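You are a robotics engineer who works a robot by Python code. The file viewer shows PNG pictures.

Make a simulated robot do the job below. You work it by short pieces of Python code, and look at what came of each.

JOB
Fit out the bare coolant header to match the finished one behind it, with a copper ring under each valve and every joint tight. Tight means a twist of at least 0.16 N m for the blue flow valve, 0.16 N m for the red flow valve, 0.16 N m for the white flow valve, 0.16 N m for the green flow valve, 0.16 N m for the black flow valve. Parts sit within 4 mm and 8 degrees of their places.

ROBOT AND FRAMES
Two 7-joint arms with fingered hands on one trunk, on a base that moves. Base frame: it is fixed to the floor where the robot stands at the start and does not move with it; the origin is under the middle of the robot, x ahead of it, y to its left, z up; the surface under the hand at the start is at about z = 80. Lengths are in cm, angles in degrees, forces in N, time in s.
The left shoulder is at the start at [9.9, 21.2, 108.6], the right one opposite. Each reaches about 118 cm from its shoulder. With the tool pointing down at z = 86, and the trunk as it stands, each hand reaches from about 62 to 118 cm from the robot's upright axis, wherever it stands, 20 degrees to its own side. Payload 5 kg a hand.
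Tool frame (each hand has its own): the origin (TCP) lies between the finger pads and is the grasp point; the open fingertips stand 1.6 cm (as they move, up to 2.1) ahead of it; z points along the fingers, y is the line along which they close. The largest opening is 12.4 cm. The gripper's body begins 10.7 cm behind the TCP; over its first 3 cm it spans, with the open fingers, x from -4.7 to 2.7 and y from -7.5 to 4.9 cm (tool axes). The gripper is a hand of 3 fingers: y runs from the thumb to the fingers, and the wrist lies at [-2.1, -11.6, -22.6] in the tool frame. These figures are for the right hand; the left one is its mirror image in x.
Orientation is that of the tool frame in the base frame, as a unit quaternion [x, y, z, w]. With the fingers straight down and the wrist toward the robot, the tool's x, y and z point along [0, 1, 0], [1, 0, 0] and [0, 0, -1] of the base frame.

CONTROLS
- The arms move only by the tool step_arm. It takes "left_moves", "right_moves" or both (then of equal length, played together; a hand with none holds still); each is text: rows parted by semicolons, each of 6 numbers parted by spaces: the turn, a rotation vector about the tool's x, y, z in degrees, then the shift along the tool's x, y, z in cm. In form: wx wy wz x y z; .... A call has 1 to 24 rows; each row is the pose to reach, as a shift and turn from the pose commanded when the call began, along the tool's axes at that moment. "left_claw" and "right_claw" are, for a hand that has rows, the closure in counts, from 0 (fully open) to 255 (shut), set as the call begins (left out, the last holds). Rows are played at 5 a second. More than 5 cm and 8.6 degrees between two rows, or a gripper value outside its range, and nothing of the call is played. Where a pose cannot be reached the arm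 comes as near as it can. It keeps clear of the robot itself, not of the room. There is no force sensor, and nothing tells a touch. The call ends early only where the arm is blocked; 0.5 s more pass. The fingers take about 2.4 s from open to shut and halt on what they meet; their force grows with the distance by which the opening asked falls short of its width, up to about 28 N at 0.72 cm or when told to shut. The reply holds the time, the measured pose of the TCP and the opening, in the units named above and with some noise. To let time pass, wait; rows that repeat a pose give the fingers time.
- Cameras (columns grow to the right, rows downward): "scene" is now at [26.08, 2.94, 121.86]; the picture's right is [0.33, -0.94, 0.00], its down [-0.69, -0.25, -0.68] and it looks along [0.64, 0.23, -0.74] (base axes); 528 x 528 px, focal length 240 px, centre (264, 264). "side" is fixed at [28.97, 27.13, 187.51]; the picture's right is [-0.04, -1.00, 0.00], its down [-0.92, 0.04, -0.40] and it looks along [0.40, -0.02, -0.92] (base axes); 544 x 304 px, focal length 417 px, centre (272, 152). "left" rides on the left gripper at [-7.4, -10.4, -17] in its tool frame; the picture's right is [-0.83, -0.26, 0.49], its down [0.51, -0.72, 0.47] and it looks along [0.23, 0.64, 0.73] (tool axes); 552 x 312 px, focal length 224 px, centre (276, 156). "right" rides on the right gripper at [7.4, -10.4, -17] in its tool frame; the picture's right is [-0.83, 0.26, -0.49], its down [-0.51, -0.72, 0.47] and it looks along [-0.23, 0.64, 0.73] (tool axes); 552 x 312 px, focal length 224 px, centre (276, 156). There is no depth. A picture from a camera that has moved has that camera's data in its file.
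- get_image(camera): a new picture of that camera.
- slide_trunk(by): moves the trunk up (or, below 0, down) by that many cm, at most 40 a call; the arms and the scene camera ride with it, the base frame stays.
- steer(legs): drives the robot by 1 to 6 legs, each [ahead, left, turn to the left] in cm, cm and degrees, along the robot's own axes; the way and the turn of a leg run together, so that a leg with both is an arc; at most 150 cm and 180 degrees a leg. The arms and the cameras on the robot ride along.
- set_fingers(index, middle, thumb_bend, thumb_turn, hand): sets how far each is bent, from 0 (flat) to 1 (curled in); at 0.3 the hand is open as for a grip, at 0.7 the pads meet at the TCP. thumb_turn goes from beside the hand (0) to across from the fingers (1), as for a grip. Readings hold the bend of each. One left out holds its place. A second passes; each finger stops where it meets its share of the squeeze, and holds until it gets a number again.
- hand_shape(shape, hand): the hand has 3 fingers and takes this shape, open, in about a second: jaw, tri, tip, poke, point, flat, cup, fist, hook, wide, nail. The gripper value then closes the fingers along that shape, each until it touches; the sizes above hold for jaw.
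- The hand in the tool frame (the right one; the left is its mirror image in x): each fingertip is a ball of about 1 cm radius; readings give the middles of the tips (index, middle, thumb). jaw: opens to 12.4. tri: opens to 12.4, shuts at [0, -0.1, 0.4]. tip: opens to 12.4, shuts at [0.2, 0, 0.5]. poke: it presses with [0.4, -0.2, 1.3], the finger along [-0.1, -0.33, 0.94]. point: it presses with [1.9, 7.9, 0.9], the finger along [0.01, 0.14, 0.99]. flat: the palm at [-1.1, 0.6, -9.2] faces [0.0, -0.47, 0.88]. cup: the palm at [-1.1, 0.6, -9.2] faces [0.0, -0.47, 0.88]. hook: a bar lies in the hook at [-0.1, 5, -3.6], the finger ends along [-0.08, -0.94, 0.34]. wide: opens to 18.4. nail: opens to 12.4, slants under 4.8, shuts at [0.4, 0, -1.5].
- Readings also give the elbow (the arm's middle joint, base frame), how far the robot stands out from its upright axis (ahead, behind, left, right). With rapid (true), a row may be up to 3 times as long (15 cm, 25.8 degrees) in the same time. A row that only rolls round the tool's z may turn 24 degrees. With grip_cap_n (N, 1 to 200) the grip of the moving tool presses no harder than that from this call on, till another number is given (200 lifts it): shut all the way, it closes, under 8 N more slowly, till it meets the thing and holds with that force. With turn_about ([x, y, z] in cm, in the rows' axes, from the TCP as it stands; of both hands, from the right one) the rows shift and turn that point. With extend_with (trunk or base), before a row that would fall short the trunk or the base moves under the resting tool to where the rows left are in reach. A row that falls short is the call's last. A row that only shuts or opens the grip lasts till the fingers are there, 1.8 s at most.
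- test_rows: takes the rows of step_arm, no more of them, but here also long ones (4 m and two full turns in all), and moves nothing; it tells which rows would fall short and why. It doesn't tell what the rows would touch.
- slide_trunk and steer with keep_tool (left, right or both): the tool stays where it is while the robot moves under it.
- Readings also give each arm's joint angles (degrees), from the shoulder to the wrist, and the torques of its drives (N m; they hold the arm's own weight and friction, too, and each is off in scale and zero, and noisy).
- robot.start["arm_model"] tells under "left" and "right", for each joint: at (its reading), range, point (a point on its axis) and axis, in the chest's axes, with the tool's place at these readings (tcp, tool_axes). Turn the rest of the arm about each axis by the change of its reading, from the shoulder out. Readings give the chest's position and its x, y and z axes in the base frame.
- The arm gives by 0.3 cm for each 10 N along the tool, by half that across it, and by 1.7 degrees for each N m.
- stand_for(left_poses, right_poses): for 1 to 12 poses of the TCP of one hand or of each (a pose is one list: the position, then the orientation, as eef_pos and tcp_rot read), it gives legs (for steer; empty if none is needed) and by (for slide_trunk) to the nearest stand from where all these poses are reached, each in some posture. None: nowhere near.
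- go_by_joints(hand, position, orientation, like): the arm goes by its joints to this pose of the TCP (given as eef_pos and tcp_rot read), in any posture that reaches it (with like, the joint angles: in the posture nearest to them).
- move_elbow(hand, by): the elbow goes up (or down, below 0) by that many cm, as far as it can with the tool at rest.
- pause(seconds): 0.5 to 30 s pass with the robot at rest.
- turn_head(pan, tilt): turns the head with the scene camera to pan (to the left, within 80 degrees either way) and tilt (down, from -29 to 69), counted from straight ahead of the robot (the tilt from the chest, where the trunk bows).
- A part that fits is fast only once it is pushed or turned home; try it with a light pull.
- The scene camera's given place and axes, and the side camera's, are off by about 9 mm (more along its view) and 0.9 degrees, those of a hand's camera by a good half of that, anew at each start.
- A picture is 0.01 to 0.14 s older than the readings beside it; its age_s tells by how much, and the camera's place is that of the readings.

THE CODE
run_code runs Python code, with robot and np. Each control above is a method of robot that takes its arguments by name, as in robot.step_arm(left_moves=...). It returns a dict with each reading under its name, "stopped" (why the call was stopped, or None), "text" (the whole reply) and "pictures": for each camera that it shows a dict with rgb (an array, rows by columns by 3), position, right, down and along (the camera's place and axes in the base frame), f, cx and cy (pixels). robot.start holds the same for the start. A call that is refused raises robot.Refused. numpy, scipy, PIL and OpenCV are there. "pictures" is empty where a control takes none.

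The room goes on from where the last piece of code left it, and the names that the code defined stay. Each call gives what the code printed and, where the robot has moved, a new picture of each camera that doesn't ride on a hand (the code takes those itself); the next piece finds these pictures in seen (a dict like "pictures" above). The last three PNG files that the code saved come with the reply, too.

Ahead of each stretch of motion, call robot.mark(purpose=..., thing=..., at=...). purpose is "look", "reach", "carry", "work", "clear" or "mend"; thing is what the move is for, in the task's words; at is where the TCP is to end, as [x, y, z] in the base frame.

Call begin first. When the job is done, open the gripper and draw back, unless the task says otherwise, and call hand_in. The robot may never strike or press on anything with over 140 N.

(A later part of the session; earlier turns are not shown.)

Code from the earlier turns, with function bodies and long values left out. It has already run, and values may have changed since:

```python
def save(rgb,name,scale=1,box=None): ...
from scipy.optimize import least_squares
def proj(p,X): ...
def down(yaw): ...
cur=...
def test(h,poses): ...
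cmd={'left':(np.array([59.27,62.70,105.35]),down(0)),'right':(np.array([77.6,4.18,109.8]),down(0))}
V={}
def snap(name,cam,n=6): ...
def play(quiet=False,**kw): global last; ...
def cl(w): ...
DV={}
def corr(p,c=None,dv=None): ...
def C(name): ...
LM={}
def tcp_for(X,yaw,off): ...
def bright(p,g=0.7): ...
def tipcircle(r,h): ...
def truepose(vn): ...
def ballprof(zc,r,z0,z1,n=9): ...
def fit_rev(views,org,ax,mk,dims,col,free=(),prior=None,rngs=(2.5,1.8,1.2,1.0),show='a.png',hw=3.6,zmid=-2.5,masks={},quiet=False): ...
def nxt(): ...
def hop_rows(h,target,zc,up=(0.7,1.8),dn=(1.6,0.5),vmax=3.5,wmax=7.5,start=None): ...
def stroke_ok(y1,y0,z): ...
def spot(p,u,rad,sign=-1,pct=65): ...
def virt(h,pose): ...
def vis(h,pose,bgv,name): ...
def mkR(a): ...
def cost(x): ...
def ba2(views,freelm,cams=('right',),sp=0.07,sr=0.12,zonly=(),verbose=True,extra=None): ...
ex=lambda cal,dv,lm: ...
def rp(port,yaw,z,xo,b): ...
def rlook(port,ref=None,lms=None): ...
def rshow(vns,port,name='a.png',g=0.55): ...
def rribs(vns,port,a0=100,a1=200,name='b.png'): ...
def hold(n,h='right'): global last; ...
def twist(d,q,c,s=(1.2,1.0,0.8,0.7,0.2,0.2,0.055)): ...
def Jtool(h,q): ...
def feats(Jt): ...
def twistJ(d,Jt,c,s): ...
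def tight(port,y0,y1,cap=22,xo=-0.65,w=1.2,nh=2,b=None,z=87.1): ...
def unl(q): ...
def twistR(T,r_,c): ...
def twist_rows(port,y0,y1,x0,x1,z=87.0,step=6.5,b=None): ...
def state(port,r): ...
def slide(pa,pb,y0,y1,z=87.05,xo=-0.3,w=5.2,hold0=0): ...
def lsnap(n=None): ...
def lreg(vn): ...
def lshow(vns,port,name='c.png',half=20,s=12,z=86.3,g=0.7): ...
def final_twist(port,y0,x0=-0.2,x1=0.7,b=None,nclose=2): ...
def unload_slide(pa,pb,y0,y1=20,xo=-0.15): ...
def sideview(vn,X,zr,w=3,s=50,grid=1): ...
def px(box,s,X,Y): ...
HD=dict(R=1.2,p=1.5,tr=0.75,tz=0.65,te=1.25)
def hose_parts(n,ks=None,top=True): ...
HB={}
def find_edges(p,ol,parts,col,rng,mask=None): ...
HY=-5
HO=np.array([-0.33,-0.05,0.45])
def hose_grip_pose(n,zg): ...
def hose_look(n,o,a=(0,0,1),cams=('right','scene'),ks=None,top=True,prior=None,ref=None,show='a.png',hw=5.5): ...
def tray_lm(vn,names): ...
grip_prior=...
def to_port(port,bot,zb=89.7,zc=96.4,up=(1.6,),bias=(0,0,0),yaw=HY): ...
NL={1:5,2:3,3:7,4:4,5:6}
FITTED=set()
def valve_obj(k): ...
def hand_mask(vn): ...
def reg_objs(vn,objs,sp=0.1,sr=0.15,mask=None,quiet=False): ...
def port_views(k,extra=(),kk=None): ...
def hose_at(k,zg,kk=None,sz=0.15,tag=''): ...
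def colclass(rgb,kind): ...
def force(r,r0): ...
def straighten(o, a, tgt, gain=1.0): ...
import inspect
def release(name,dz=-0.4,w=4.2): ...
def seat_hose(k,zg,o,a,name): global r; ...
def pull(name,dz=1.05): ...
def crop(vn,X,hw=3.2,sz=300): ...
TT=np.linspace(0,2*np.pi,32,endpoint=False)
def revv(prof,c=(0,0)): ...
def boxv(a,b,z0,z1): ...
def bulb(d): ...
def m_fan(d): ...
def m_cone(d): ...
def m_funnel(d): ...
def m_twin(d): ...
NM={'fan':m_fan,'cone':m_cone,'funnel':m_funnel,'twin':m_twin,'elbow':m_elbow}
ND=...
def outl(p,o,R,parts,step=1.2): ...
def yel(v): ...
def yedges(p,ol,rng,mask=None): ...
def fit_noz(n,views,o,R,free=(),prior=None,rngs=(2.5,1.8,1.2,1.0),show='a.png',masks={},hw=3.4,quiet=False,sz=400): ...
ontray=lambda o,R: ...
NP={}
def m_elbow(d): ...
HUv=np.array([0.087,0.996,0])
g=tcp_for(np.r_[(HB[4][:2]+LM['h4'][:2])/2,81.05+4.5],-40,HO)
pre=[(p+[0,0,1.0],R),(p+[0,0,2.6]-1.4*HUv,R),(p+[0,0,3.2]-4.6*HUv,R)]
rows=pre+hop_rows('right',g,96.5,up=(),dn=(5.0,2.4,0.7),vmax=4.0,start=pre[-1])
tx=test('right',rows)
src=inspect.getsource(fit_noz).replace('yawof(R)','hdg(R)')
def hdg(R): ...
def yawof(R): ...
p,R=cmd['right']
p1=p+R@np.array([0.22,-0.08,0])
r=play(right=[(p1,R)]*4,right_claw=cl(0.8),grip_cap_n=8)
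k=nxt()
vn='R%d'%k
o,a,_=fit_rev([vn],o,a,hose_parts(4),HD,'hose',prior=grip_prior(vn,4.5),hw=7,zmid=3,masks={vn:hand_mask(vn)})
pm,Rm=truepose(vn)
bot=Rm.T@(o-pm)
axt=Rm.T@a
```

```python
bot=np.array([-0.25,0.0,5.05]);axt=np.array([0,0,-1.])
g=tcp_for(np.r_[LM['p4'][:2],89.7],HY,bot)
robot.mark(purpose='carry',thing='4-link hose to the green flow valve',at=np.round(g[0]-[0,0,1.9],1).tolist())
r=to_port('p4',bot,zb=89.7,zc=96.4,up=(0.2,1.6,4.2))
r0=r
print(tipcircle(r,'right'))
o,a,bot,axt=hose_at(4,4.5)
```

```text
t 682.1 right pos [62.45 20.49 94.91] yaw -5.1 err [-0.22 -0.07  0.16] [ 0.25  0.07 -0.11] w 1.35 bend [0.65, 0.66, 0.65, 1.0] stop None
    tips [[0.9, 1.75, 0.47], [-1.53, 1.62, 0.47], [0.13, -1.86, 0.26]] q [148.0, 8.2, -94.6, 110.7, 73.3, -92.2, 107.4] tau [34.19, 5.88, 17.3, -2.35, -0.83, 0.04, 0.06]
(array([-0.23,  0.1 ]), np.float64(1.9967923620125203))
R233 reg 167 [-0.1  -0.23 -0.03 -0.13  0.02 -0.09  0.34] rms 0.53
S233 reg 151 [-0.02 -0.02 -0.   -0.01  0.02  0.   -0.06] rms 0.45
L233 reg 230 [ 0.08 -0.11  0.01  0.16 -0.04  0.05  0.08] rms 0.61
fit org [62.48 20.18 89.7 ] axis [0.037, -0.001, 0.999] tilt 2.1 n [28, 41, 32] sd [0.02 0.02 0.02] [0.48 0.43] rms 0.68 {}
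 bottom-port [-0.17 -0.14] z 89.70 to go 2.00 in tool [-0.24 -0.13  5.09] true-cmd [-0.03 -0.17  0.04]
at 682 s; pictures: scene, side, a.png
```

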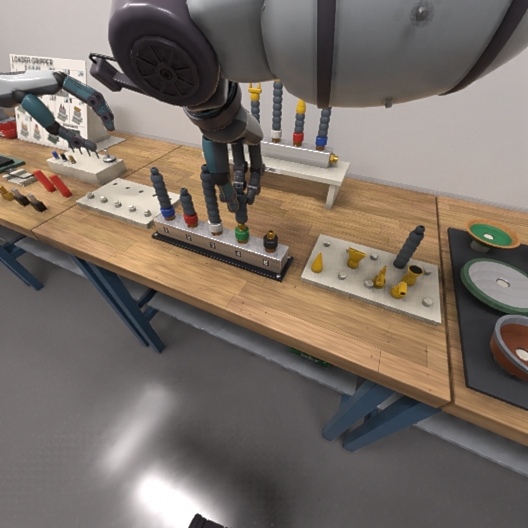

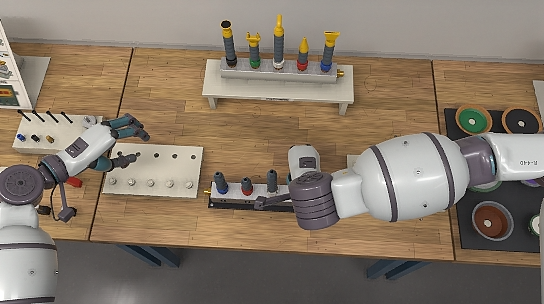

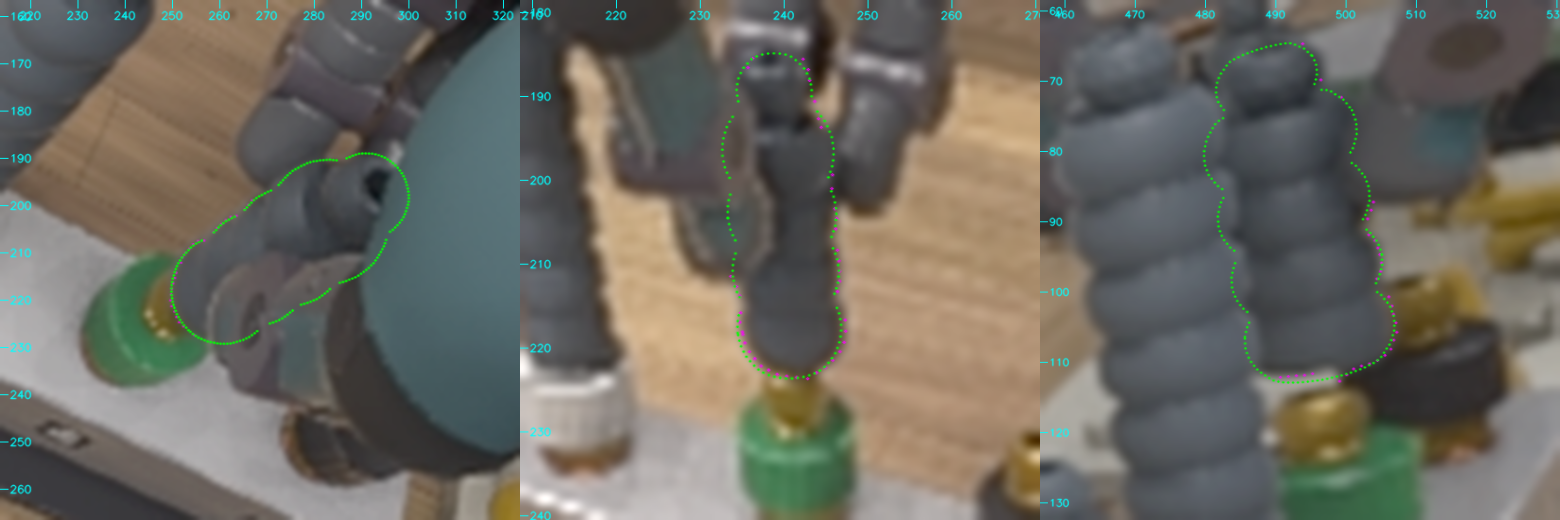

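```python
o,a,b_,a_=seat_hose(4,4.5,o,a,'4-link hose on the green flow valve')
```

```text
[0.   0.14 0.  ]
t 682.9 right pos [62.54 20.68 93.36] yaw -5.2 err [-0.14 -0.03 -0.02] [-0.01  0.27 -0.19] w 1.34 bend [0.65, 0.66, 0.65, 1.0] stop None
    tips [[0.9, 1.75, 0.47], [-1.53, 1.62, 0.47], [0.13, -1.86, 0.26]] q [147.3, 7.6, -95.9, 111.7, 70.5, -92.3, 109.3] tau [35.89, 6.09, 17.01, -0.89, -0.95, -0.2, 0.41]
[ 0.   0.1 -0.8]
t 683.9 right pos [62.62 20.56 92.58] yaw -5.4 err [-0.06 -0.15  0.45] [-0.02 -0.06 -0.35] w 1.43 bend [0.66, 0.66, 0.65, 1.0] stop None
    tips [[0.81, 1.56, 0.46], [-1.51, 1.5, 0.51], [-0.01, -1.75, 0.32]] q [147.9, 7.4, -96.7, 111.8, 70.5, -91.6, 109.9] tau [30.32, 3.8, 11.7, 0.34, 0.1, 0.02, 0.07]
[-0.4  0.9 10.2]
R234 reg 161 [ 0.12 -0.08  0.05 -0.11 -0.03  0.04  0.43] rms 0.45
S234 reg 113 [-0.01 -0.   -0.   -0.05  0.02  0.04 -0.06] rms 0.43
L234 reg 175 [ 0.11 -0.04  0.04  0.05 -0.03 -0.01 -0.07] rms 0.55
fit org [62.64 20.42 87.54] axis [0.016, -0.022, 1.0] tilt 1.6 n [30, 27, 24] sd [0.02 0.02 0.02] [0.49 0.4 ] rms 0.63 {}
 bottom-port [-0.01  0.1 ] z 87.54 to go -0.16 in tool [-0.18 -0.24  5.04] true-cmd [ 0.05 -0.13  0.46]
at 684 s; pictures: scene, side, a.png
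```

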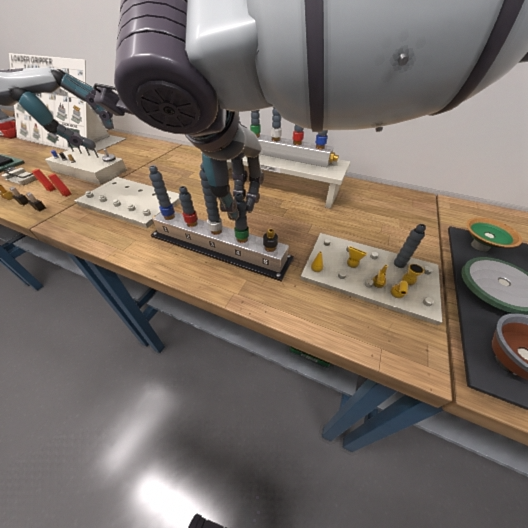

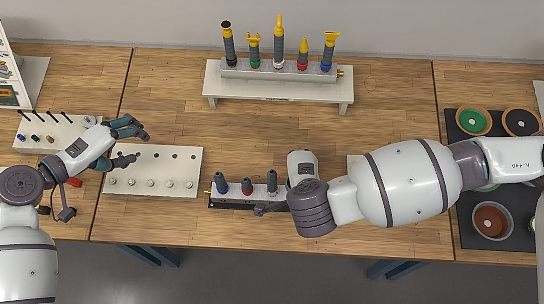

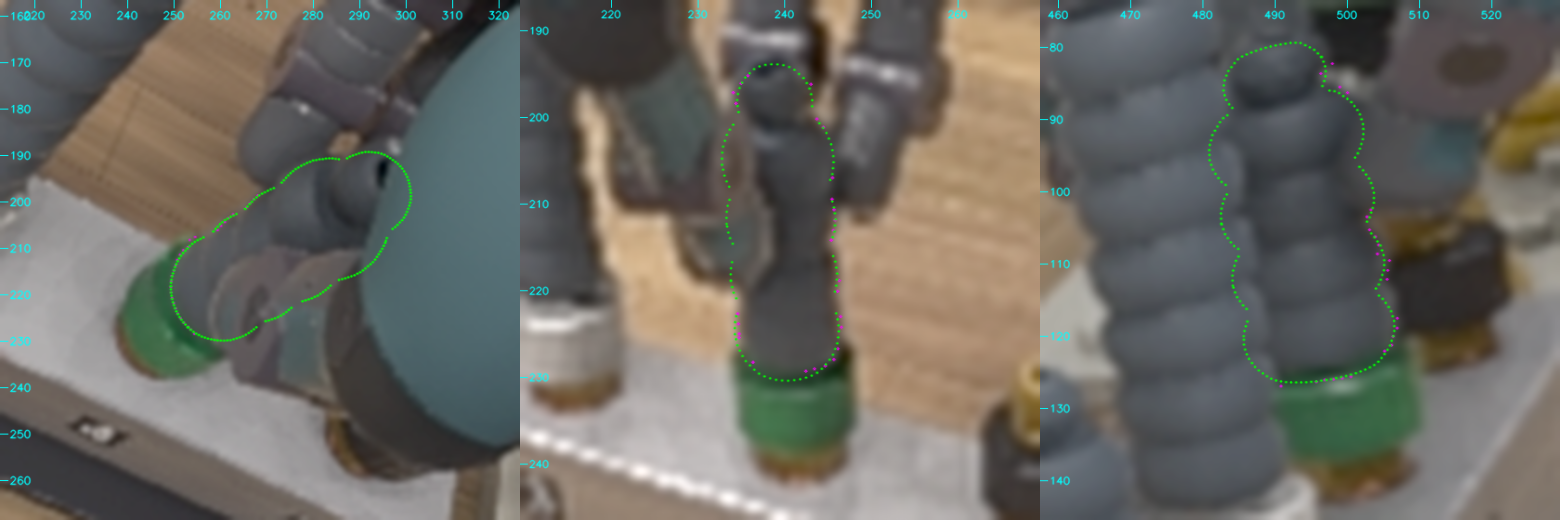

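```python
r=pull('4-link hose')
o,a,b_,a_=hose_at(4,4.5,sz=0.5)
```

```text
t 684.6 right pos [62.64 20.64 92.74] yaw -5.3 err [-0.04 -0.07 -0.44] [-0.17  0.27 -0.27] w 1.3 bend [0.66, 0.66, 0.65, 1.0] stop None
    tips [[0.81, 1.56, 0.46], [-1.51, 1.5, 0.51], [0.02, -1.82, 0.37]] q [147.9, 7.4, -96.4, 111.7, 71.0, -91.9, 109.5] tau [38.33, 6.53, 21.13, -3.59, -2.15, -0.1, 0.23]
[ 0.8  1.2 -7.9]
R235 reg 158 [ 0.05 -0.06  0.02 -0.06 -0.    0.02  0.41] rms 0.47
S235 reg 112 [-0.03 -0.03  0.   -0.02  0.03  0.02 -0.04] rms 0.38
L235 reg 173 [ 0.    0.   -0.06  0.12 -0.02 -0.04 -0.02] rms 0.59
fit org [62.62 20.41 87.56] axis [0.019, -0.022, 1.0] tilt 1.7 n [30, 28, 11] sd [0.03 0.02 0.03] [0.54 0.41] rms 0.57 {}
 bottom-port [-0.03  0.09] z 87.56 to go -0.14 in tool [-0.17 -0.22  5.19] true-cmd [ 0.04 -0.13 -0.43]
at 685 s; pictures: scene, side, a.png
```

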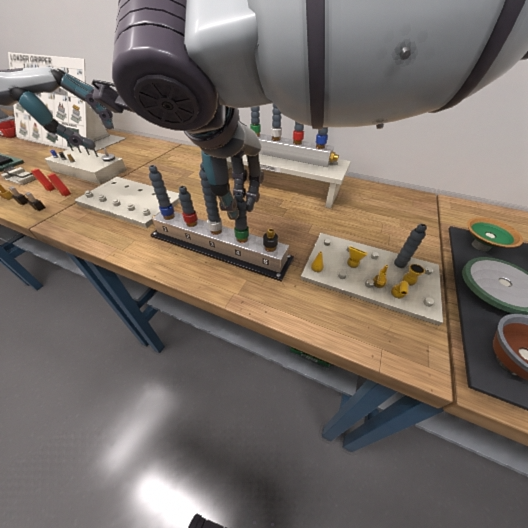

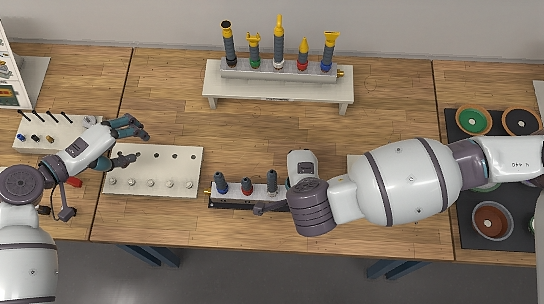

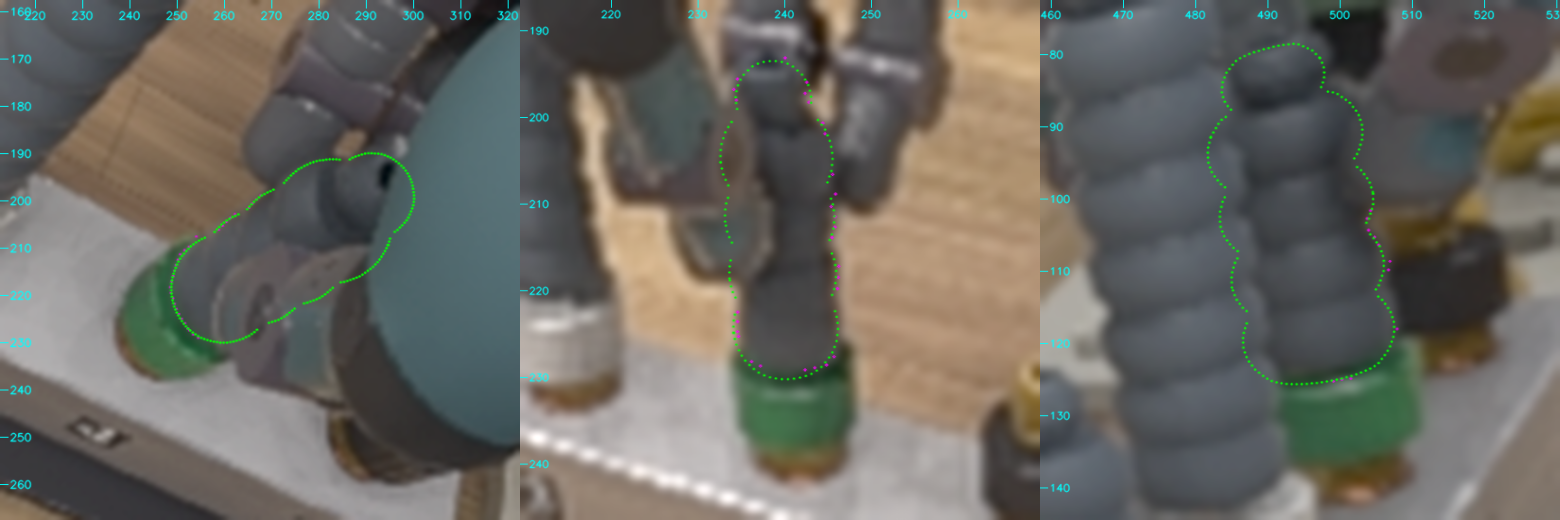

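```python
FITTED.add(4)
r=release('4-link hose')
g=hose_grip_pose(6,6.0);print(g[0])
p,R=cmd['right'];pre=[(p+[0,0,1.0],R),(p+[0,0,2.4]-1.4*HUv,R),(p+[0,0,3.2]-4.6*HUv,R)]
rows=pre+hop_rows('right',g,96.5,up=(),dn=(6.2,3.0,0.8),vmax=4.0,start=pre[-1])
cur['right']=cmd['right'];tx=test('right',rows);print(len(rows),tx);assert tx.startswith('every')
robot.mark(purpose='reach',thing='6-link hose',at=np.round(g[0],1).tolist())
r=play(right=rows,right_claw=cl(4.1))
k=nxt();vn='R%d'%k;snap(vn,'right',12);snap('S%d'%k,'scene',12);snap('L%d'%k,'left',12)
tray_lm(vn,['cone','twa','twb'])
save(bright(C(vn))['rgb'],'b.png',2)
o,a,_=fit_rev([vn],HB[6],[0,0,1.],hose_parts(6),HD,'hose',prior=lambda o,a:np.r_[(o[2]-81.05)/0.05,a[:2]/0.01],hw=7,zmid=4,masks={vn:hand_mask(vn)})
pm,Rm=truepose(vn);print('hose in tool',Rm.T@(o+a*6-pm),o-HB[6])
```

```text
t 685.7 right pos [62.59 20.72 92.89] yaw -5.3 err [-0.09  0.01  0.11] [ 0.07  0.18 -0.27] w 2.73 bend [0.6, 0.6, 0.61, 1.0] stop None
    tips [[0.88, 2.41, 0.55], [-1.49, 2.46, 0.47], [-0.01, -2.64, 0.44]] q [147.8, 7.3, -96.4, 111.6, 70.7, -91.9, 109.6] tau [34.7, 6.62, 16.66, -3.03, -0.94, -0.24, 0.22]
[ 69.99 -11.78  87.5 ]
15 every row is in reach
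right fingertips at the last pose, as now bent (base frame): [[72.7, -11.1, 87.0], [72.6, -13.5, 87.0], [67.1, -11.5, 87.1]]
t 689.4 right pos [ 69.93 -11.51  87.6 ] yaw -4.9 err [-0.06  0.27  0.1 ] [ 0.08 -0.08  0.06] w 4.21 bend [0.57, 0.57, 0.56, 1.0] stop None
    tips [[0.82, 2.94, 0.47], [-1.52, 2.97, 0.55], [-0.04, -3.29, 0.29]] q [143.6, 48.0, -103.4, 125.5, 60.8, -78.8, 86.9] tau [32.18, -2.15, 16.9, 0.56, -0.87, 0.25, 0.13]
R236 {'cone': [2.64, 1.2], 'twa': [1.77, 0.73], 'twb': [1.72, 0.98]} [ 0.02  0.14 -0.01  0.02 -0.   -0.01] {'cone': [-0.1, 0.0], 'twa': [-0.2, 0.1], 'twb': [0.1, -0.2]}
fit org [ 69.84 -12.06  81.06] axis [0.001, -0.001, 1.0] tilt 0.1 n [36] sd [0.02 0.02 0.05] [0.46 0.41] rms 0.27 {}
hose in tool [-0.41  0.    0.5 ] [-0.12  0.05  0.01]
at 689 s; pictures: scene, side, b.png, a.png
```

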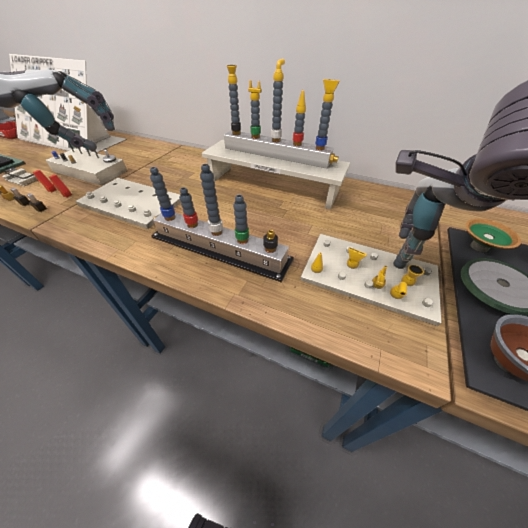

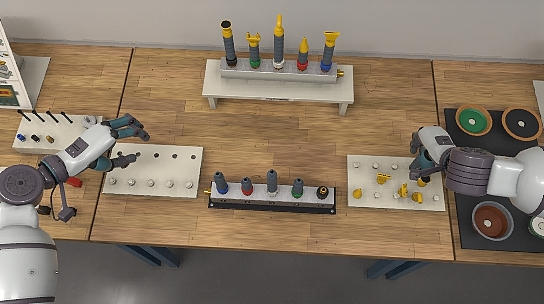

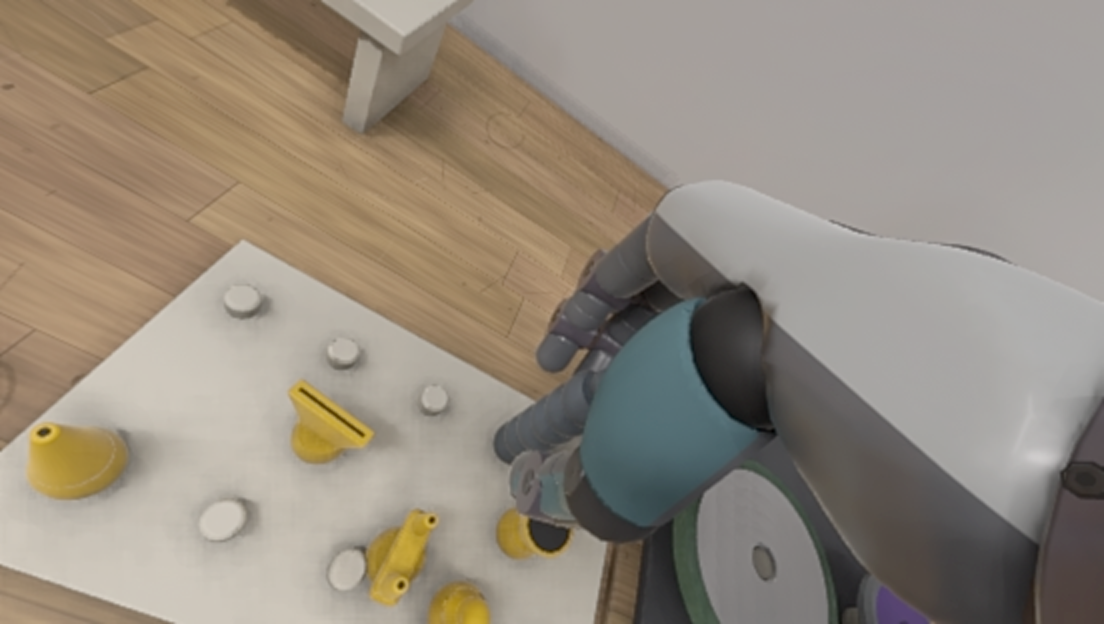

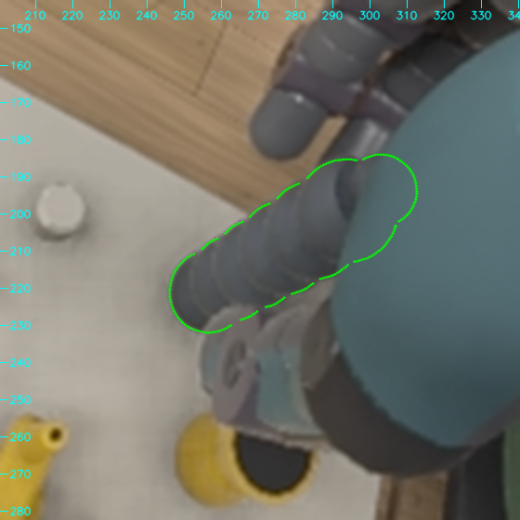

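```python
p,R=cmd['right'];p1=p+R@np.array([-0.12,0,0])
r=play(right=[(p1,R)]*4,right_claw=cl(0.8),grip_cap_n=8)
tc=tipcircle(r,'right');print(tc)
assert 1.9<tc[1]<2.13 and abs(tc[0][0]+0.33)<0.35
bot=np.array([-0.25,0.0,6.65]);axt=np.array([0,0,-1.])
g=tcp_for(np.r_[LM['p5'][:2],89.7],HY,bot)
robot.mark(purpose='carry',thing='6-link hose to the black flow valve',at=np.round(g[0]-[0,0,1.9],1).tolist())
r=to_port('p5',bot,zb=89.7,zc=97.9,up=(0.2,1.6,4.6,7.0))
r0=r
print(tipcircle(r,'right'))
o,a,bot,axt=hose_at(5,6.0)
```

```text
t 690.6 right pos [ 69.8  -11.82  87.58] yaw -4.9 err [-0.18  0.08  0.08] [ 0.08 -0.08  0.06] w 1.97 bend [0.67, 0.66, 0.62, 1.0] stop None
    tips [[0.94, 1.45, 0.42], [-1.46, 1.56, 0.41], [-0.05, -2.1, 0.38]] q [143.6, 48.3, -103.3, 125.6, 60.7, -78.7, 86.8] tau [31.98, -4.14, 16.97, 0.09, -0.83, 0.24, 0.27]
(array([-0.33, -0.11]), np.float64(2.0123492129728193))
t 694.0 right pos [62.15 14.22 96.19] yaw -4.9 err [ 0.04  0.05 -0.16] [-0.09 -0.24  0.06] w 1.52 bend [0.67, 0.67, 0.64, 1.0] stop None
    tips [[0.86, 1.4, 0.49], [-1.47, 1.55, 0.45], [-0.06, -1.97, 0.34]] q [149.9, 15.9, -94.7, 117.3, 74.3, -91.9, 106.2] tau [34.07, 4.39, 16.46, -2.98, -0.93, -0.11, 0.12]
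(array([-0.4 , -0.07]), np.float64(1.935384458758973))
R237 reg 175 [ 0.13 -0.12  0.07 -0.09 -0.05 -0.06  0.3 ] rms 0.55
S237 reg 124 [-0.01 -0.01  0.01 -0.04  0.    0.05 -0.05] rms 0.43
L237 reg 196 [-0.   -0.16  0.05  0.07 -0.01  0.   -0.02] rms 0.57
fit org [62.2  13.82 89.55] axis [-0.023, -0.004, 1.0] tilt 1.4 n [34, 47, 73] sd [0.01 0.02 0.02] [0.12 0.25] rms 0.71 {}
 bottom-port [ 0.1 -0.1] z 89.55 to go 1.85 in tool [-0.24 -0.02  6.7 ] true-cmd [ 0.11 -0.09 -0.1 ]
at 694 s; pictures: scene, side, a.png
```

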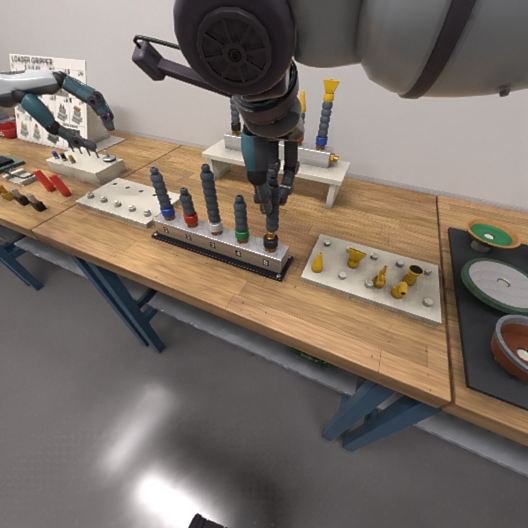

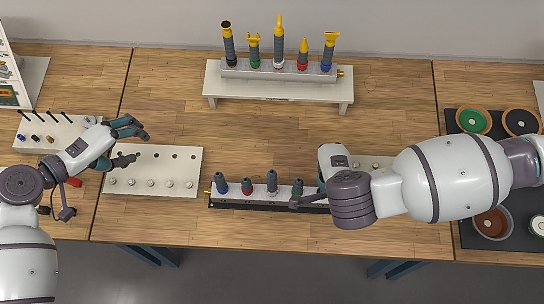

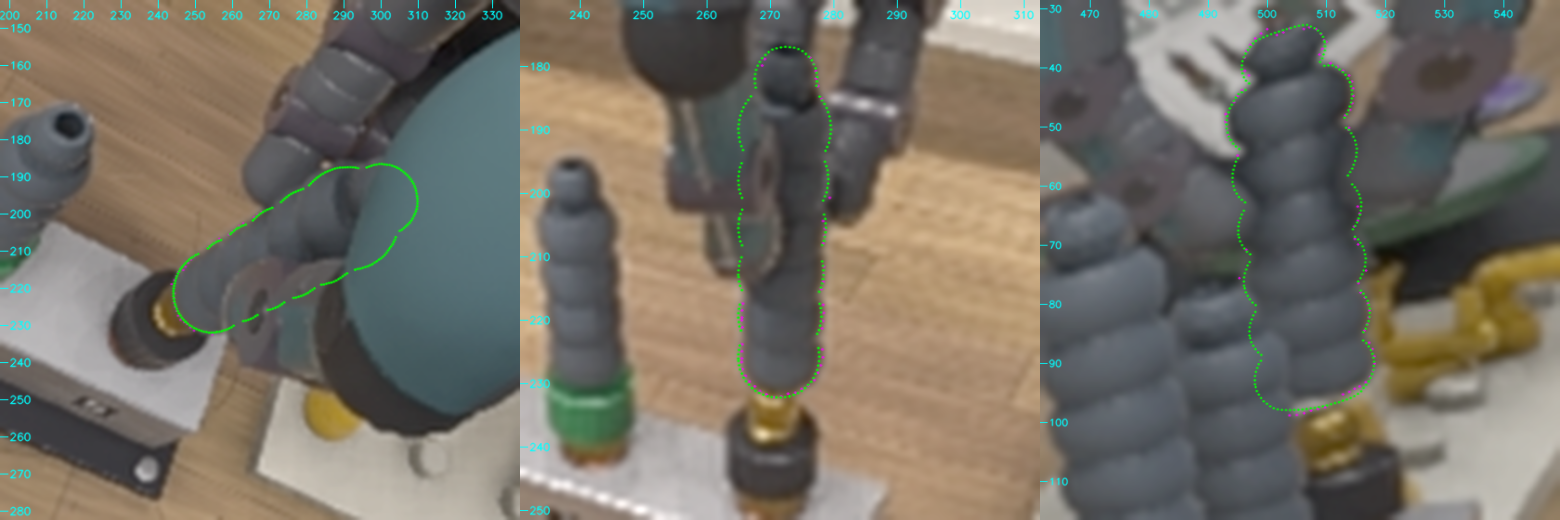

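```python
o,a,b_,a_=seat_hose(5,6.0,o,a,'6-link hose on the black flow valve')
if o[2]<87.9 and force(r,r0)[2]>6:
    r=pull('6-link hose')
    o,a,b_,a_=hose_at(5,6.0,sz=0.5)
```

```text
[ 0.04  0.12 -0.  ]
t 694.8 right pos [62.25 14.14 94.98] yaw -4.9 err [ 0.09 -0.15 -0.14] [-0.05  0.1   0.06] w 1.52 bend [0.67, 0.67, 0.64, 1.0] stop None
    tips [[0.86, 1.4, 0.49], [-1.47, 1.55, 0.45], [-0.06, -1.97, 0.34]] q [149.4, 15.5, -95.5, 116.7, 74.8, -91.0, 106.0] tau [33.59, 3.45, 16.12, -2.71, -1.01, -0.08, 0.12]
[0.3 0.5 0.9]
t 695.7 right pos [62.05 14.27 94.21] yaw -5.1 err [-0.11 -0.02  0.34] [ 0.09 -0.23 -0.11] w 1.51 bend [0.67, 0.67, 0.64, 1.0] stop None
    tips [[0.79, 1.5, 0.34], [-1.6, 1.54, 0.5], [-0.01, -1.92, 0.28]] q [148.7, 15.5, -95.9, 117.1, 73.7, -90.9, 106.7] tau [29.16, 1.59, 13.28, -0.48, 0.09, -0.16, -0.05]
[-0.8 -0.8  7.2]
R238 reg 131 [-0.04 -0.01  0.05 -0.03 -0.    0.06  0.32] rms 0.57
S238 reg 104 [-0.01  0.01 -0.01 -0.02  0.03  0.02 -0.04] rms 0.39
L238 reg 179 [ 0.1  -0.04 -0.04  0.14 -0.04  0.06  0.05] rms 0.56
fit org [62.07 13.99 87.66] axis [0.005, -0.019, 1.0] tilt 1.1 n [23, 41, 46] sd [0.01 0.02 0.02] [0.14 0.29] rms 0.66 {}
 bottom-port [-0.02  0.08] z 87.66 to go -0.04 in tool [-0.19 -0.02  6.58] true-cmd [ 0.08 -0.09  0.36]
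t 696.4 right pos [62.08 14.23 94.34] yaw -4.9 err [-0.08 -0.06 -0.58] [-0.05  0.1   0.06] w 1.44 bend [0.67, 0.66, 0.64, 1.0] stop None
    tips [[0.8, 1.51, 0.56], [-1.6, 1.54, 0.5], [-0.01, -1.92, 0.28]] q [148.8, 15.5, -95.6, 116.9, 74.2, -91.2, 106.3] tau [38.17, 5.19, 20.49, -3.62, -1.65, -0.29, 0.15]
[-0.4 -1.  -8.5]
R239 reg 130 [ 0.01 -0.12  0.06 -0.07  0.    0.01  0.26] rms 0.58
S239 reg 113 [-0.01  0.   -0.01 -0.03  0.02  0.02 -0.05] rms 0.35
L239 reg 172 [ 0.05 -0.1   0.02  0.09 -0.03  0.01  0.01] rms 0.54
fit org [62.07 14.   87.67] axis [0.012, -0.02, 1.0] tilt 1.3 n [26, 45, 47] sd [0.01 0.02 0.02] [0.16 0.26] rms 0.65 {}
 bottom-port [-0.02  0.09] z 87.67 to go -0.03 in tool [-0.19 -0.01  6.75] true-cmd [ 0.11 -0.07 -0.51]
at 696 s; pictures: scene, side, a.png
```

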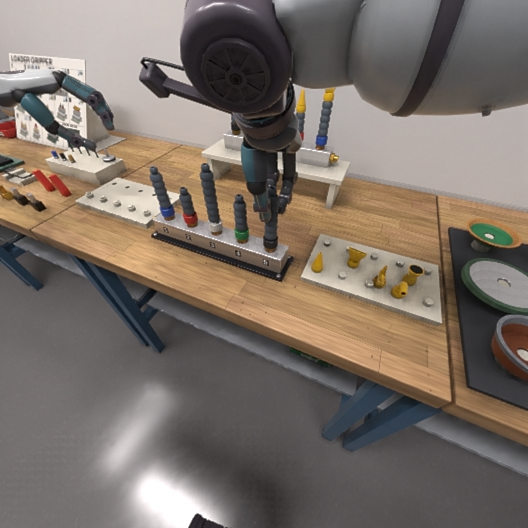

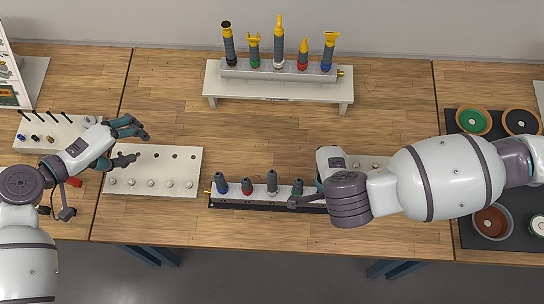

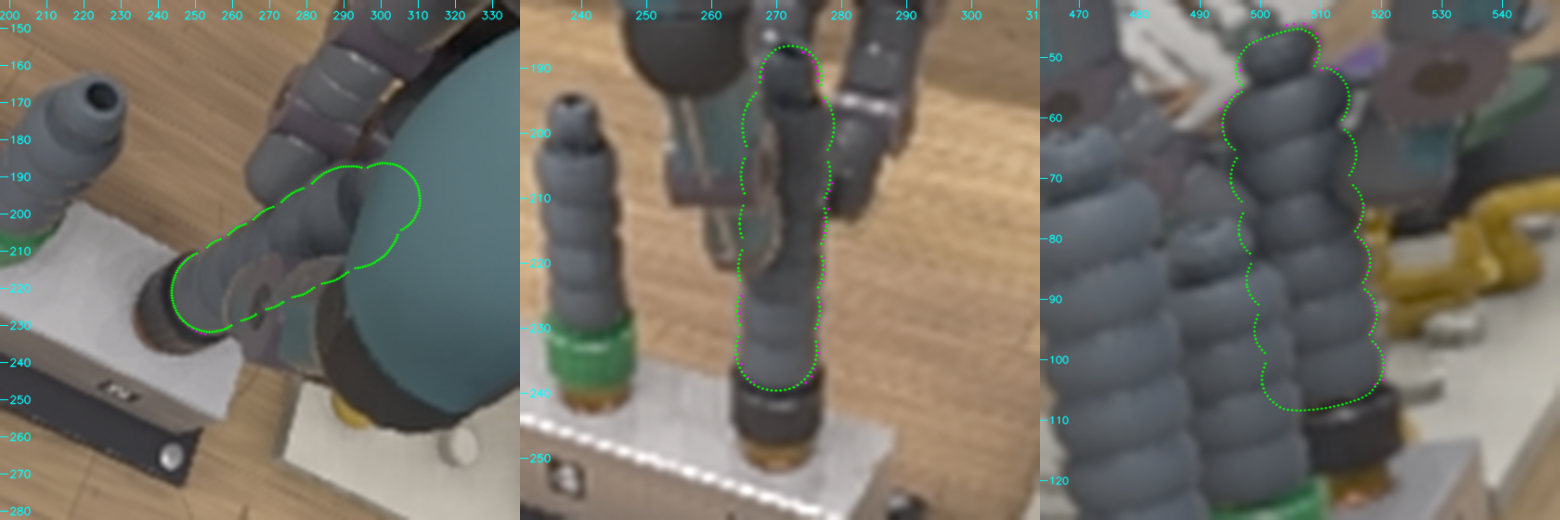

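```python
FITTED.add(5)
vs=['R236','R226','R210','R2']
o,R,d=fit_noz('fan',vs,*NP['fan'],prior=ontray,show='c.png',rngs=(1.8,1.2));
o2,R2,d=fit_noz('fan',['R236'],*NP['fan'],prior=ontray,show=None,rngs=(1.8,1.2))
r=release('6-link hose')
g=tcp_for(np.r_[o[:2]+R[:2,2]*2,81.07+3.35],hdg(R)-90,HO);print(g[0])
p,R_=cmd['right'];pre=[(p+[0,0,1.0],R_),(p+[0,0,2.0]-1.4*HUv,R_),(p+[0,0,2.0]-4.6*HUv,R_)]
rows=pre+hop_rows('right',g,93.0,up=(),dn=(3.4,1.6,0.5),vmax=4.0,start=pre[-1])
cur['right']=cmd['right'];tx=test('right',rows);print(len(rows),tx);assert tx.startswith('every')
print(np.array([np.r_[q[0],yawof(q[1])] for q in rows]))
robot.mark(purpose='reach',thing='fan nozzle',at=np.round(g[0],1).tolist())
r=play(right=rows[:4]);r=play(right=rows[4:],right_claw=cl(2.6)) if False else play(right=rows[4:],right_claw=cl(2.6))
k=nxt();vn='R%d'%k;snap(vn,'right',12);snap('S%d'%k,'scene',16);snap('L%d'%k,'left',16);KF=k
save(bright(C(vn))['rgb'],'b.png',2)
```

```text
fan org [66.63 -2.75 81.06] axis [0.013, -0.011, 1.0] tilt 1.0 yaw 74.8 n [111, 122, 110, 65] sd [0.01 0.01 0.01] [0.13 0.1  0.15] rms 0.46 {}
fan org [66.61 -2.75 81.1 ] axis [0.012, -0.012, 1.0] tilt 1.0 yaw 74.9 n [111] sd [0.01 0.01 0.04] [0.22 0.18 0.27] rms 0.42 {}
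t 697.6 right pos [62.09 14.31 94.37] yaw -5.1 err [-0.07  0.02 -0.15] [ 0.02  0.02 -0.11] w 3.82 bend [0.57, 0.57, 0.57, 1.0] stop None
    tips [[0.99, 2.99, 0.52], [-1.56, 2.96, 0.5], [0.02, -3.06, 0.4]] q [148.7, 15.5, -95.5, 117.0, 74.1, -91.2, 106.4] tau [34.54, 4.0, 16.05, -1.7, -0.97, -0.01, 0.24]
[66.79 -2.46 84.87]
12 every row is in reach
right fingertips at the last pose, as now bent (base frame): [[69.9, -2.4, 84.4], [69.2, -4.8, 84.4], [63.7, -1.6, 84.5]]
[[ 62.16  14.29  95.52  -5.  ]
 [ 62.03  12.9   96.52  -5.  ]
 [ 61.76   9.71  96.52  -5.  ]
 [ 62.54   7.81  96.46  -6.28]
 [ 63.78   4.82  95.47  -8.23]
 [ 65.01   1.83  94.46 -10.19]
 [ 66.19  -1.01  93.13 -12.15]
 [ 66.73  -2.33  90.12 -14.1 ]
 [ 66.79  -2.46  88.27 -15.18]
 [ 66.79  -2.46  86.47 -15.18]
 [ 66.79  -2.46  85.37 -15.18]
 [ 66.79  -2.46  84.87 -15.18]]
t 698.9 right pos [62.54  7.83 96.31] yaw -6.0 err [-0.    0.02 -0.15] [0.16 0.   0.27] w 4.23 bend [0.57, 0.57, 0.57, 1.0] stop None
    tips [[0.92, 3.1, 0.48], [-1.52, 3.11, 0.53], [-0.05, -3.26, 0.31]] q [150.2, 23.8, -95.1, 121.7, 75.0, -91.1, 103.6] tau [33.12, 1.46, 15.22, -2.52, -0.82, -0.26, 0.12]
t 700.9 right pos [66.58 -2.44 84.71] yaw -15.0 err [-0.21  0.02 -0.16] [-0.25 -0.05  0.23] w 2.67 bend [0.62, 0.62, 0.61, 1.0] stop None
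    tips [[0.78, 2.22, 0.55], [-1.51, 2.2, 0.45], [0.07, -2.47, 0.24]] q [143.4, 33.6, -104.6, 125.5, 61.9, -88.9, 108.5] tau [35.75, 0.6, 16.93, 0.05, -0.9, 0.04, 0.21]
at 701 s; pictures: scene, side, c.png, b.png
```

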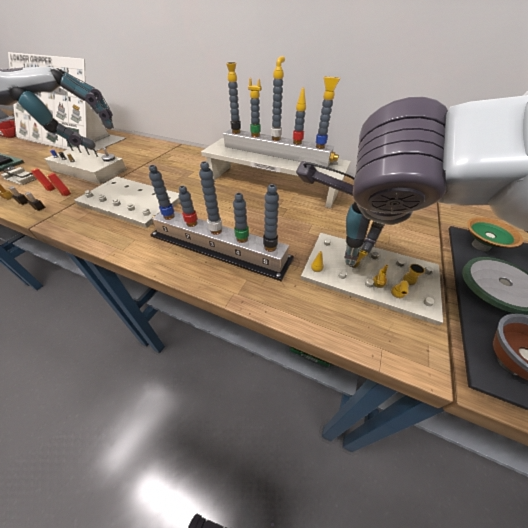

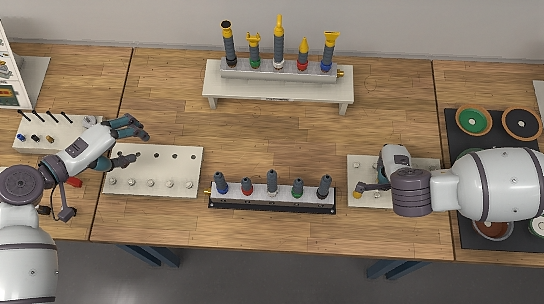

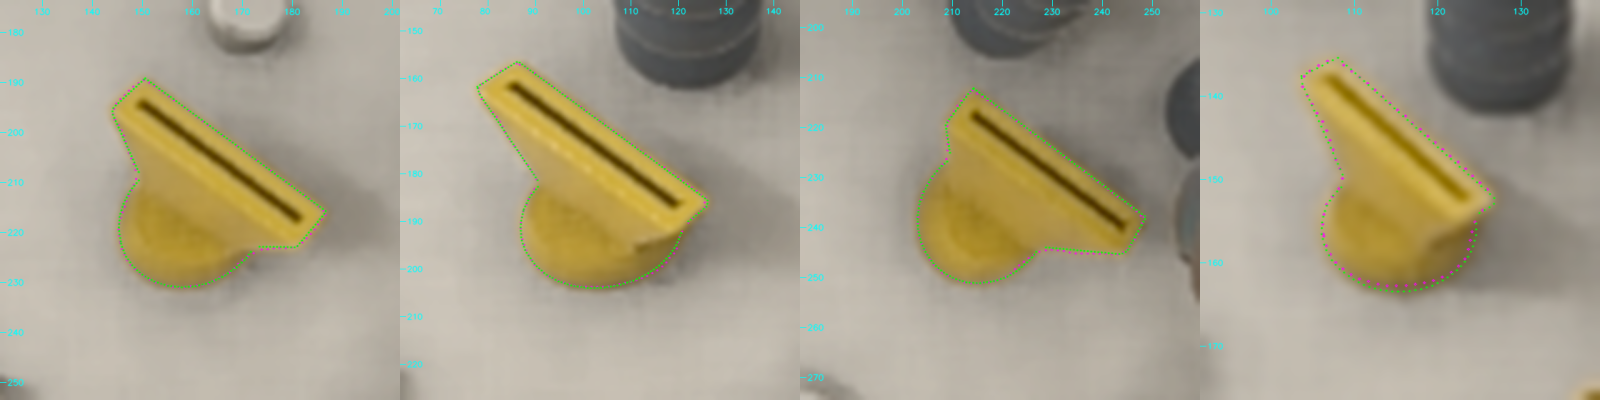

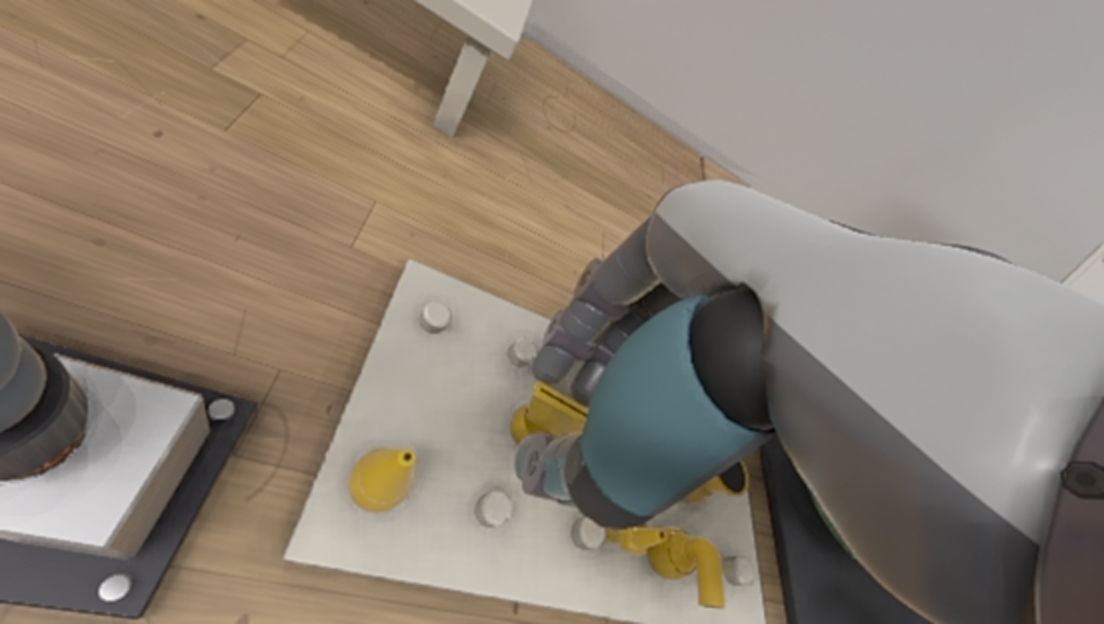

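```python
NP['fan']=(o,R)
def reg_noz(vn,names,sp=0.12,sr=0.15):
    mask=hand_mask(vn)
    for rng in(2.5,1.5,1.0):
        p=C(vn);P=[];U=[];N=[];Wt=[]
        for n in names:
            o,R=NP[n];parts=NM[n](ND[n]);u=proj(p,o)
            if not(-10<u[0]<562 and -10<u[1]<322): continue
            for q,e,w in yedges(p,outl(p,o,R,parts),rng,mask):
                P.append(o+R@(parts[q[0]][q[1]]*(1-q[3])+parts[q[0]][q[2]]*q[3]));U.append(e);N.append(q[5]);Wt.append(w)
        if len(P)<10: print('few');return
        P,U,N,Wt=map(np.array,(P,U,N,Wt))
        def f(x):
            z=(((proj(corr(V[vn],dv=x),P)-U)*N).sum(1))*Wt/0.6
            return np.r_[np.sign(z)*np.sqrt(np.log1p(z*z)),x/np.array([sp]*3+[sr]*3)]
        so=least_squares(f,DV.get(vn,np.zeros(6))+1e-4,x_scale=0.1);DV[vn]=so.x
    print(vn,'reg',len(P),so.x,'rms %.2f'%np.sqrt(np.mean(so.fun**2)))
def in_tool(vn,o,R,zg):
    pm,Rm=truepose(vn);print('grip point in tool',Rm.T@(o+R[:,2]*zg-pm),'axis',Rm.T@R[:,2],'hdg-yaw %.1f'%(hdg(R)-yawof(Rm)),'true-cmd',pm-cmd['right'][0]);return Rm.T@(o-pm),Rm.T@R
reg_noz(vn,['cone','twin','elbow'])
o,R,_=fit_noz('fan',[vn],*NP['fan'],prior=lambda o,R:np.r_[ontray(o,R),(hdg(R)-75)/0.5],masks={vn:hand_mask(vn)},show='c.png')
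in_tool(vn,o,R,3.35);in_tool(vn,*NP['fan'],3.35)
HS={}
for v in ['S%d'%KF,'L%d'%KF]: reg_objs(v,[valve_obj(j) for j in range(1,6)])
for kk in range(1,6):
    vs=['S%d'%KF,'L%d'%KF]+{1:['R222','R223'],2:['R228','R229','R230'],3:['R233'],4:['R237','R238','R239'],5:[]}[kk]
    oo,aa,_=fit_rev(vs,np.r_[LM['p%d'%kk][:2],87.72],[0,0,1.],hose_parts(NL[kk]),HD,'hose',show=None,prior=lambda o,a:a[:2]/0.05)
    top=oo+aa*(1.5*NL[kk]+0.5);HS[kk]=(oo,aa);print(kk,'base-port',oo[:2]-LM['p%d'%kk][:2],'top-port',top[:2]-LM['p%d'%kk][:2],top[2])
print(HD)
```

```text
R240 reg 163 [-0.13 -0.13  0.04 -0.14 -0.04  0.04] rms 0.38
fan org [66.67 -2.78 81.07] axis [0.003, -0.003, 1.0] tilt 0.2 yaw 75.0 n [20] sd [0.03 0.03 0.04] [0.5  0.48 0.5 ] rms 0.19 {}
grip point in tool [-0.22  0.12  0.48] axis [-0.01  0.01 -1.  ] hdg-yaw 89.9 true-cmd [-0.17 -0.08  0.03]
grip point in tool [-0.21  0.12  0.5 ] axis [-0.01  0.02 -1.  ] hdg-yaw 89.7 true-cmd [-0.17 -0.08  0.03]
S240 reg 111 [-0.    0.   -0.   -0.02  0.02  0.02 -0.05] rms 0.39
L240 reg 170 [ 0.04 -0.09  0.02  0.11 -0.04  0.01  0.06] rms 0.53
fit org [64.24 39.54 87.81] axis [0.015, -0.015, 1.0] tilt 1.2 n [74, 134, 108, 135] sd [0.01 0.01 0.01] [0.08 0.07] rms 0.78 {}
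1 base-port [-0.08  0.06] top-port [ 0.04 -0.06] 95.80890906914435
fit org [63.71 33.18 87.81] axis [0.023, -0.032, 0.999] tilt 2.3 n [49, 87, 65, 72, 71] sd [0.01 0.01 0.01] [0.13 0.14] rms 0.73 {}
2 base-port [-0.06  0.08] top-port [ 0.06 -0.08] 92.80540214371338
fit org [63.15 26.75 87.76] axis [0.01, -0.007, 1.0] tilt 0.7 n [101, 78, 129] sd [0.01 0.01 0.01] [0.08 0.07] rms 0.76 {}
3 base-port [-0.06  0.05] top-port [ 0.04 -0.03] 98.75927495416516
fit org [62.46 20.36 87.9 ] axis [0.032, -0.012, 0.999] tilt 1.9 n [59, 18, 71, 76, 75] sd [0.01 0.01 0.02] [0.15 0.11] rms 0.73 {}
4 base-port [-0.19  0.05] top-port [ 0.01 -0.03] 94.39587801743147
fit org [62.01 13.9  87.78] axis [0.007, -0.003, 1.0] tilt 0.4 n [86, 42] sd [0.02 0.03 0.02] [0.19 0.26] rms 0.47 {}
5 base-port [-0.09 -0.02] top-port [-0.02 -0.04] 97.28415056710482
{'R': 1.2, 'p': 1.5, 'tr': 0.79, 'tz': 0.65, 'te': 1.25}
at 701 s; pictures: c.png
```

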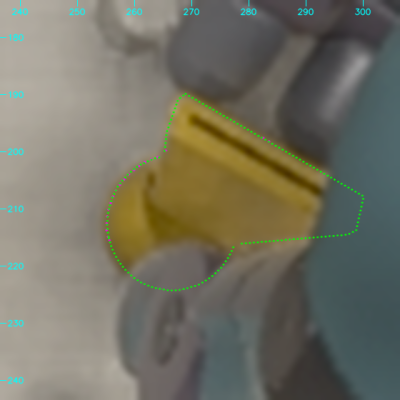

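```python
p,R_=cmd['right'];p1=p+R_@np.array([0.1,0.17,0])
r=play(right=[(p1,R_)]*4,right_claw=255,grip_cap_n=8)
k=nxt();vn='R%d'%k;snap(vn,'right',12);snap('S%d'%k,'scene',12)
reg_noz(vn,['cone','twin','elbow'])
o,R,_=fit_noz('fan',[vn,'S%d'%k],*NP['fan'],prior=lambda o,R:np.r_[(o[2]-81.07)/0.1,R[:2,2]/0.05,(hdg(R)-75)/2],masks={vn:hand_mask(vn)},show='c.png',sz=600)
nb,nR=in_tool(vn,o,R,3.35)
```

```text
t 702.2 right pos [66.82 -2.38 84.93] yaw -15.0 err [-0.16  0.03  0.06] [-0.25 -0.05  0.23] w 0.02 bend [0.68, 0.7, 0.68, 1.0] stop None
    tips [[0.94, 0.92, 0.62], [-1.48, 0.81, 0.68], [-0.06, -1.71, 0.49]] q [143.4, 33.5, -104.5, 125.3, 61.9, -88.8, 108.4] tau [33.32, -0.03, 15.56, 0.56, -0.65, -0.07, 0.07]
R241 reg 173 [-0.05 -0.04  0.05 -0.13 -0.06  0.03] rms 0.38
fan org [66.21 -2.63 81.08] axis [0.016, -0.017, 1.0] tilt 1.4 yaw 73.7 n [37, 25] sd [0.04 0.04 0.07] [0.37 0.71 1.57] rms 0.39 {}
grip point in tool [-0.32 -0.46  0.56] axis [-0.02  0.02 -1.  ] hdg-yaw 88.6 true-cmd [-0.19 -0.09  0.12]
at 702 s; pictures: scene, side, c.png
```

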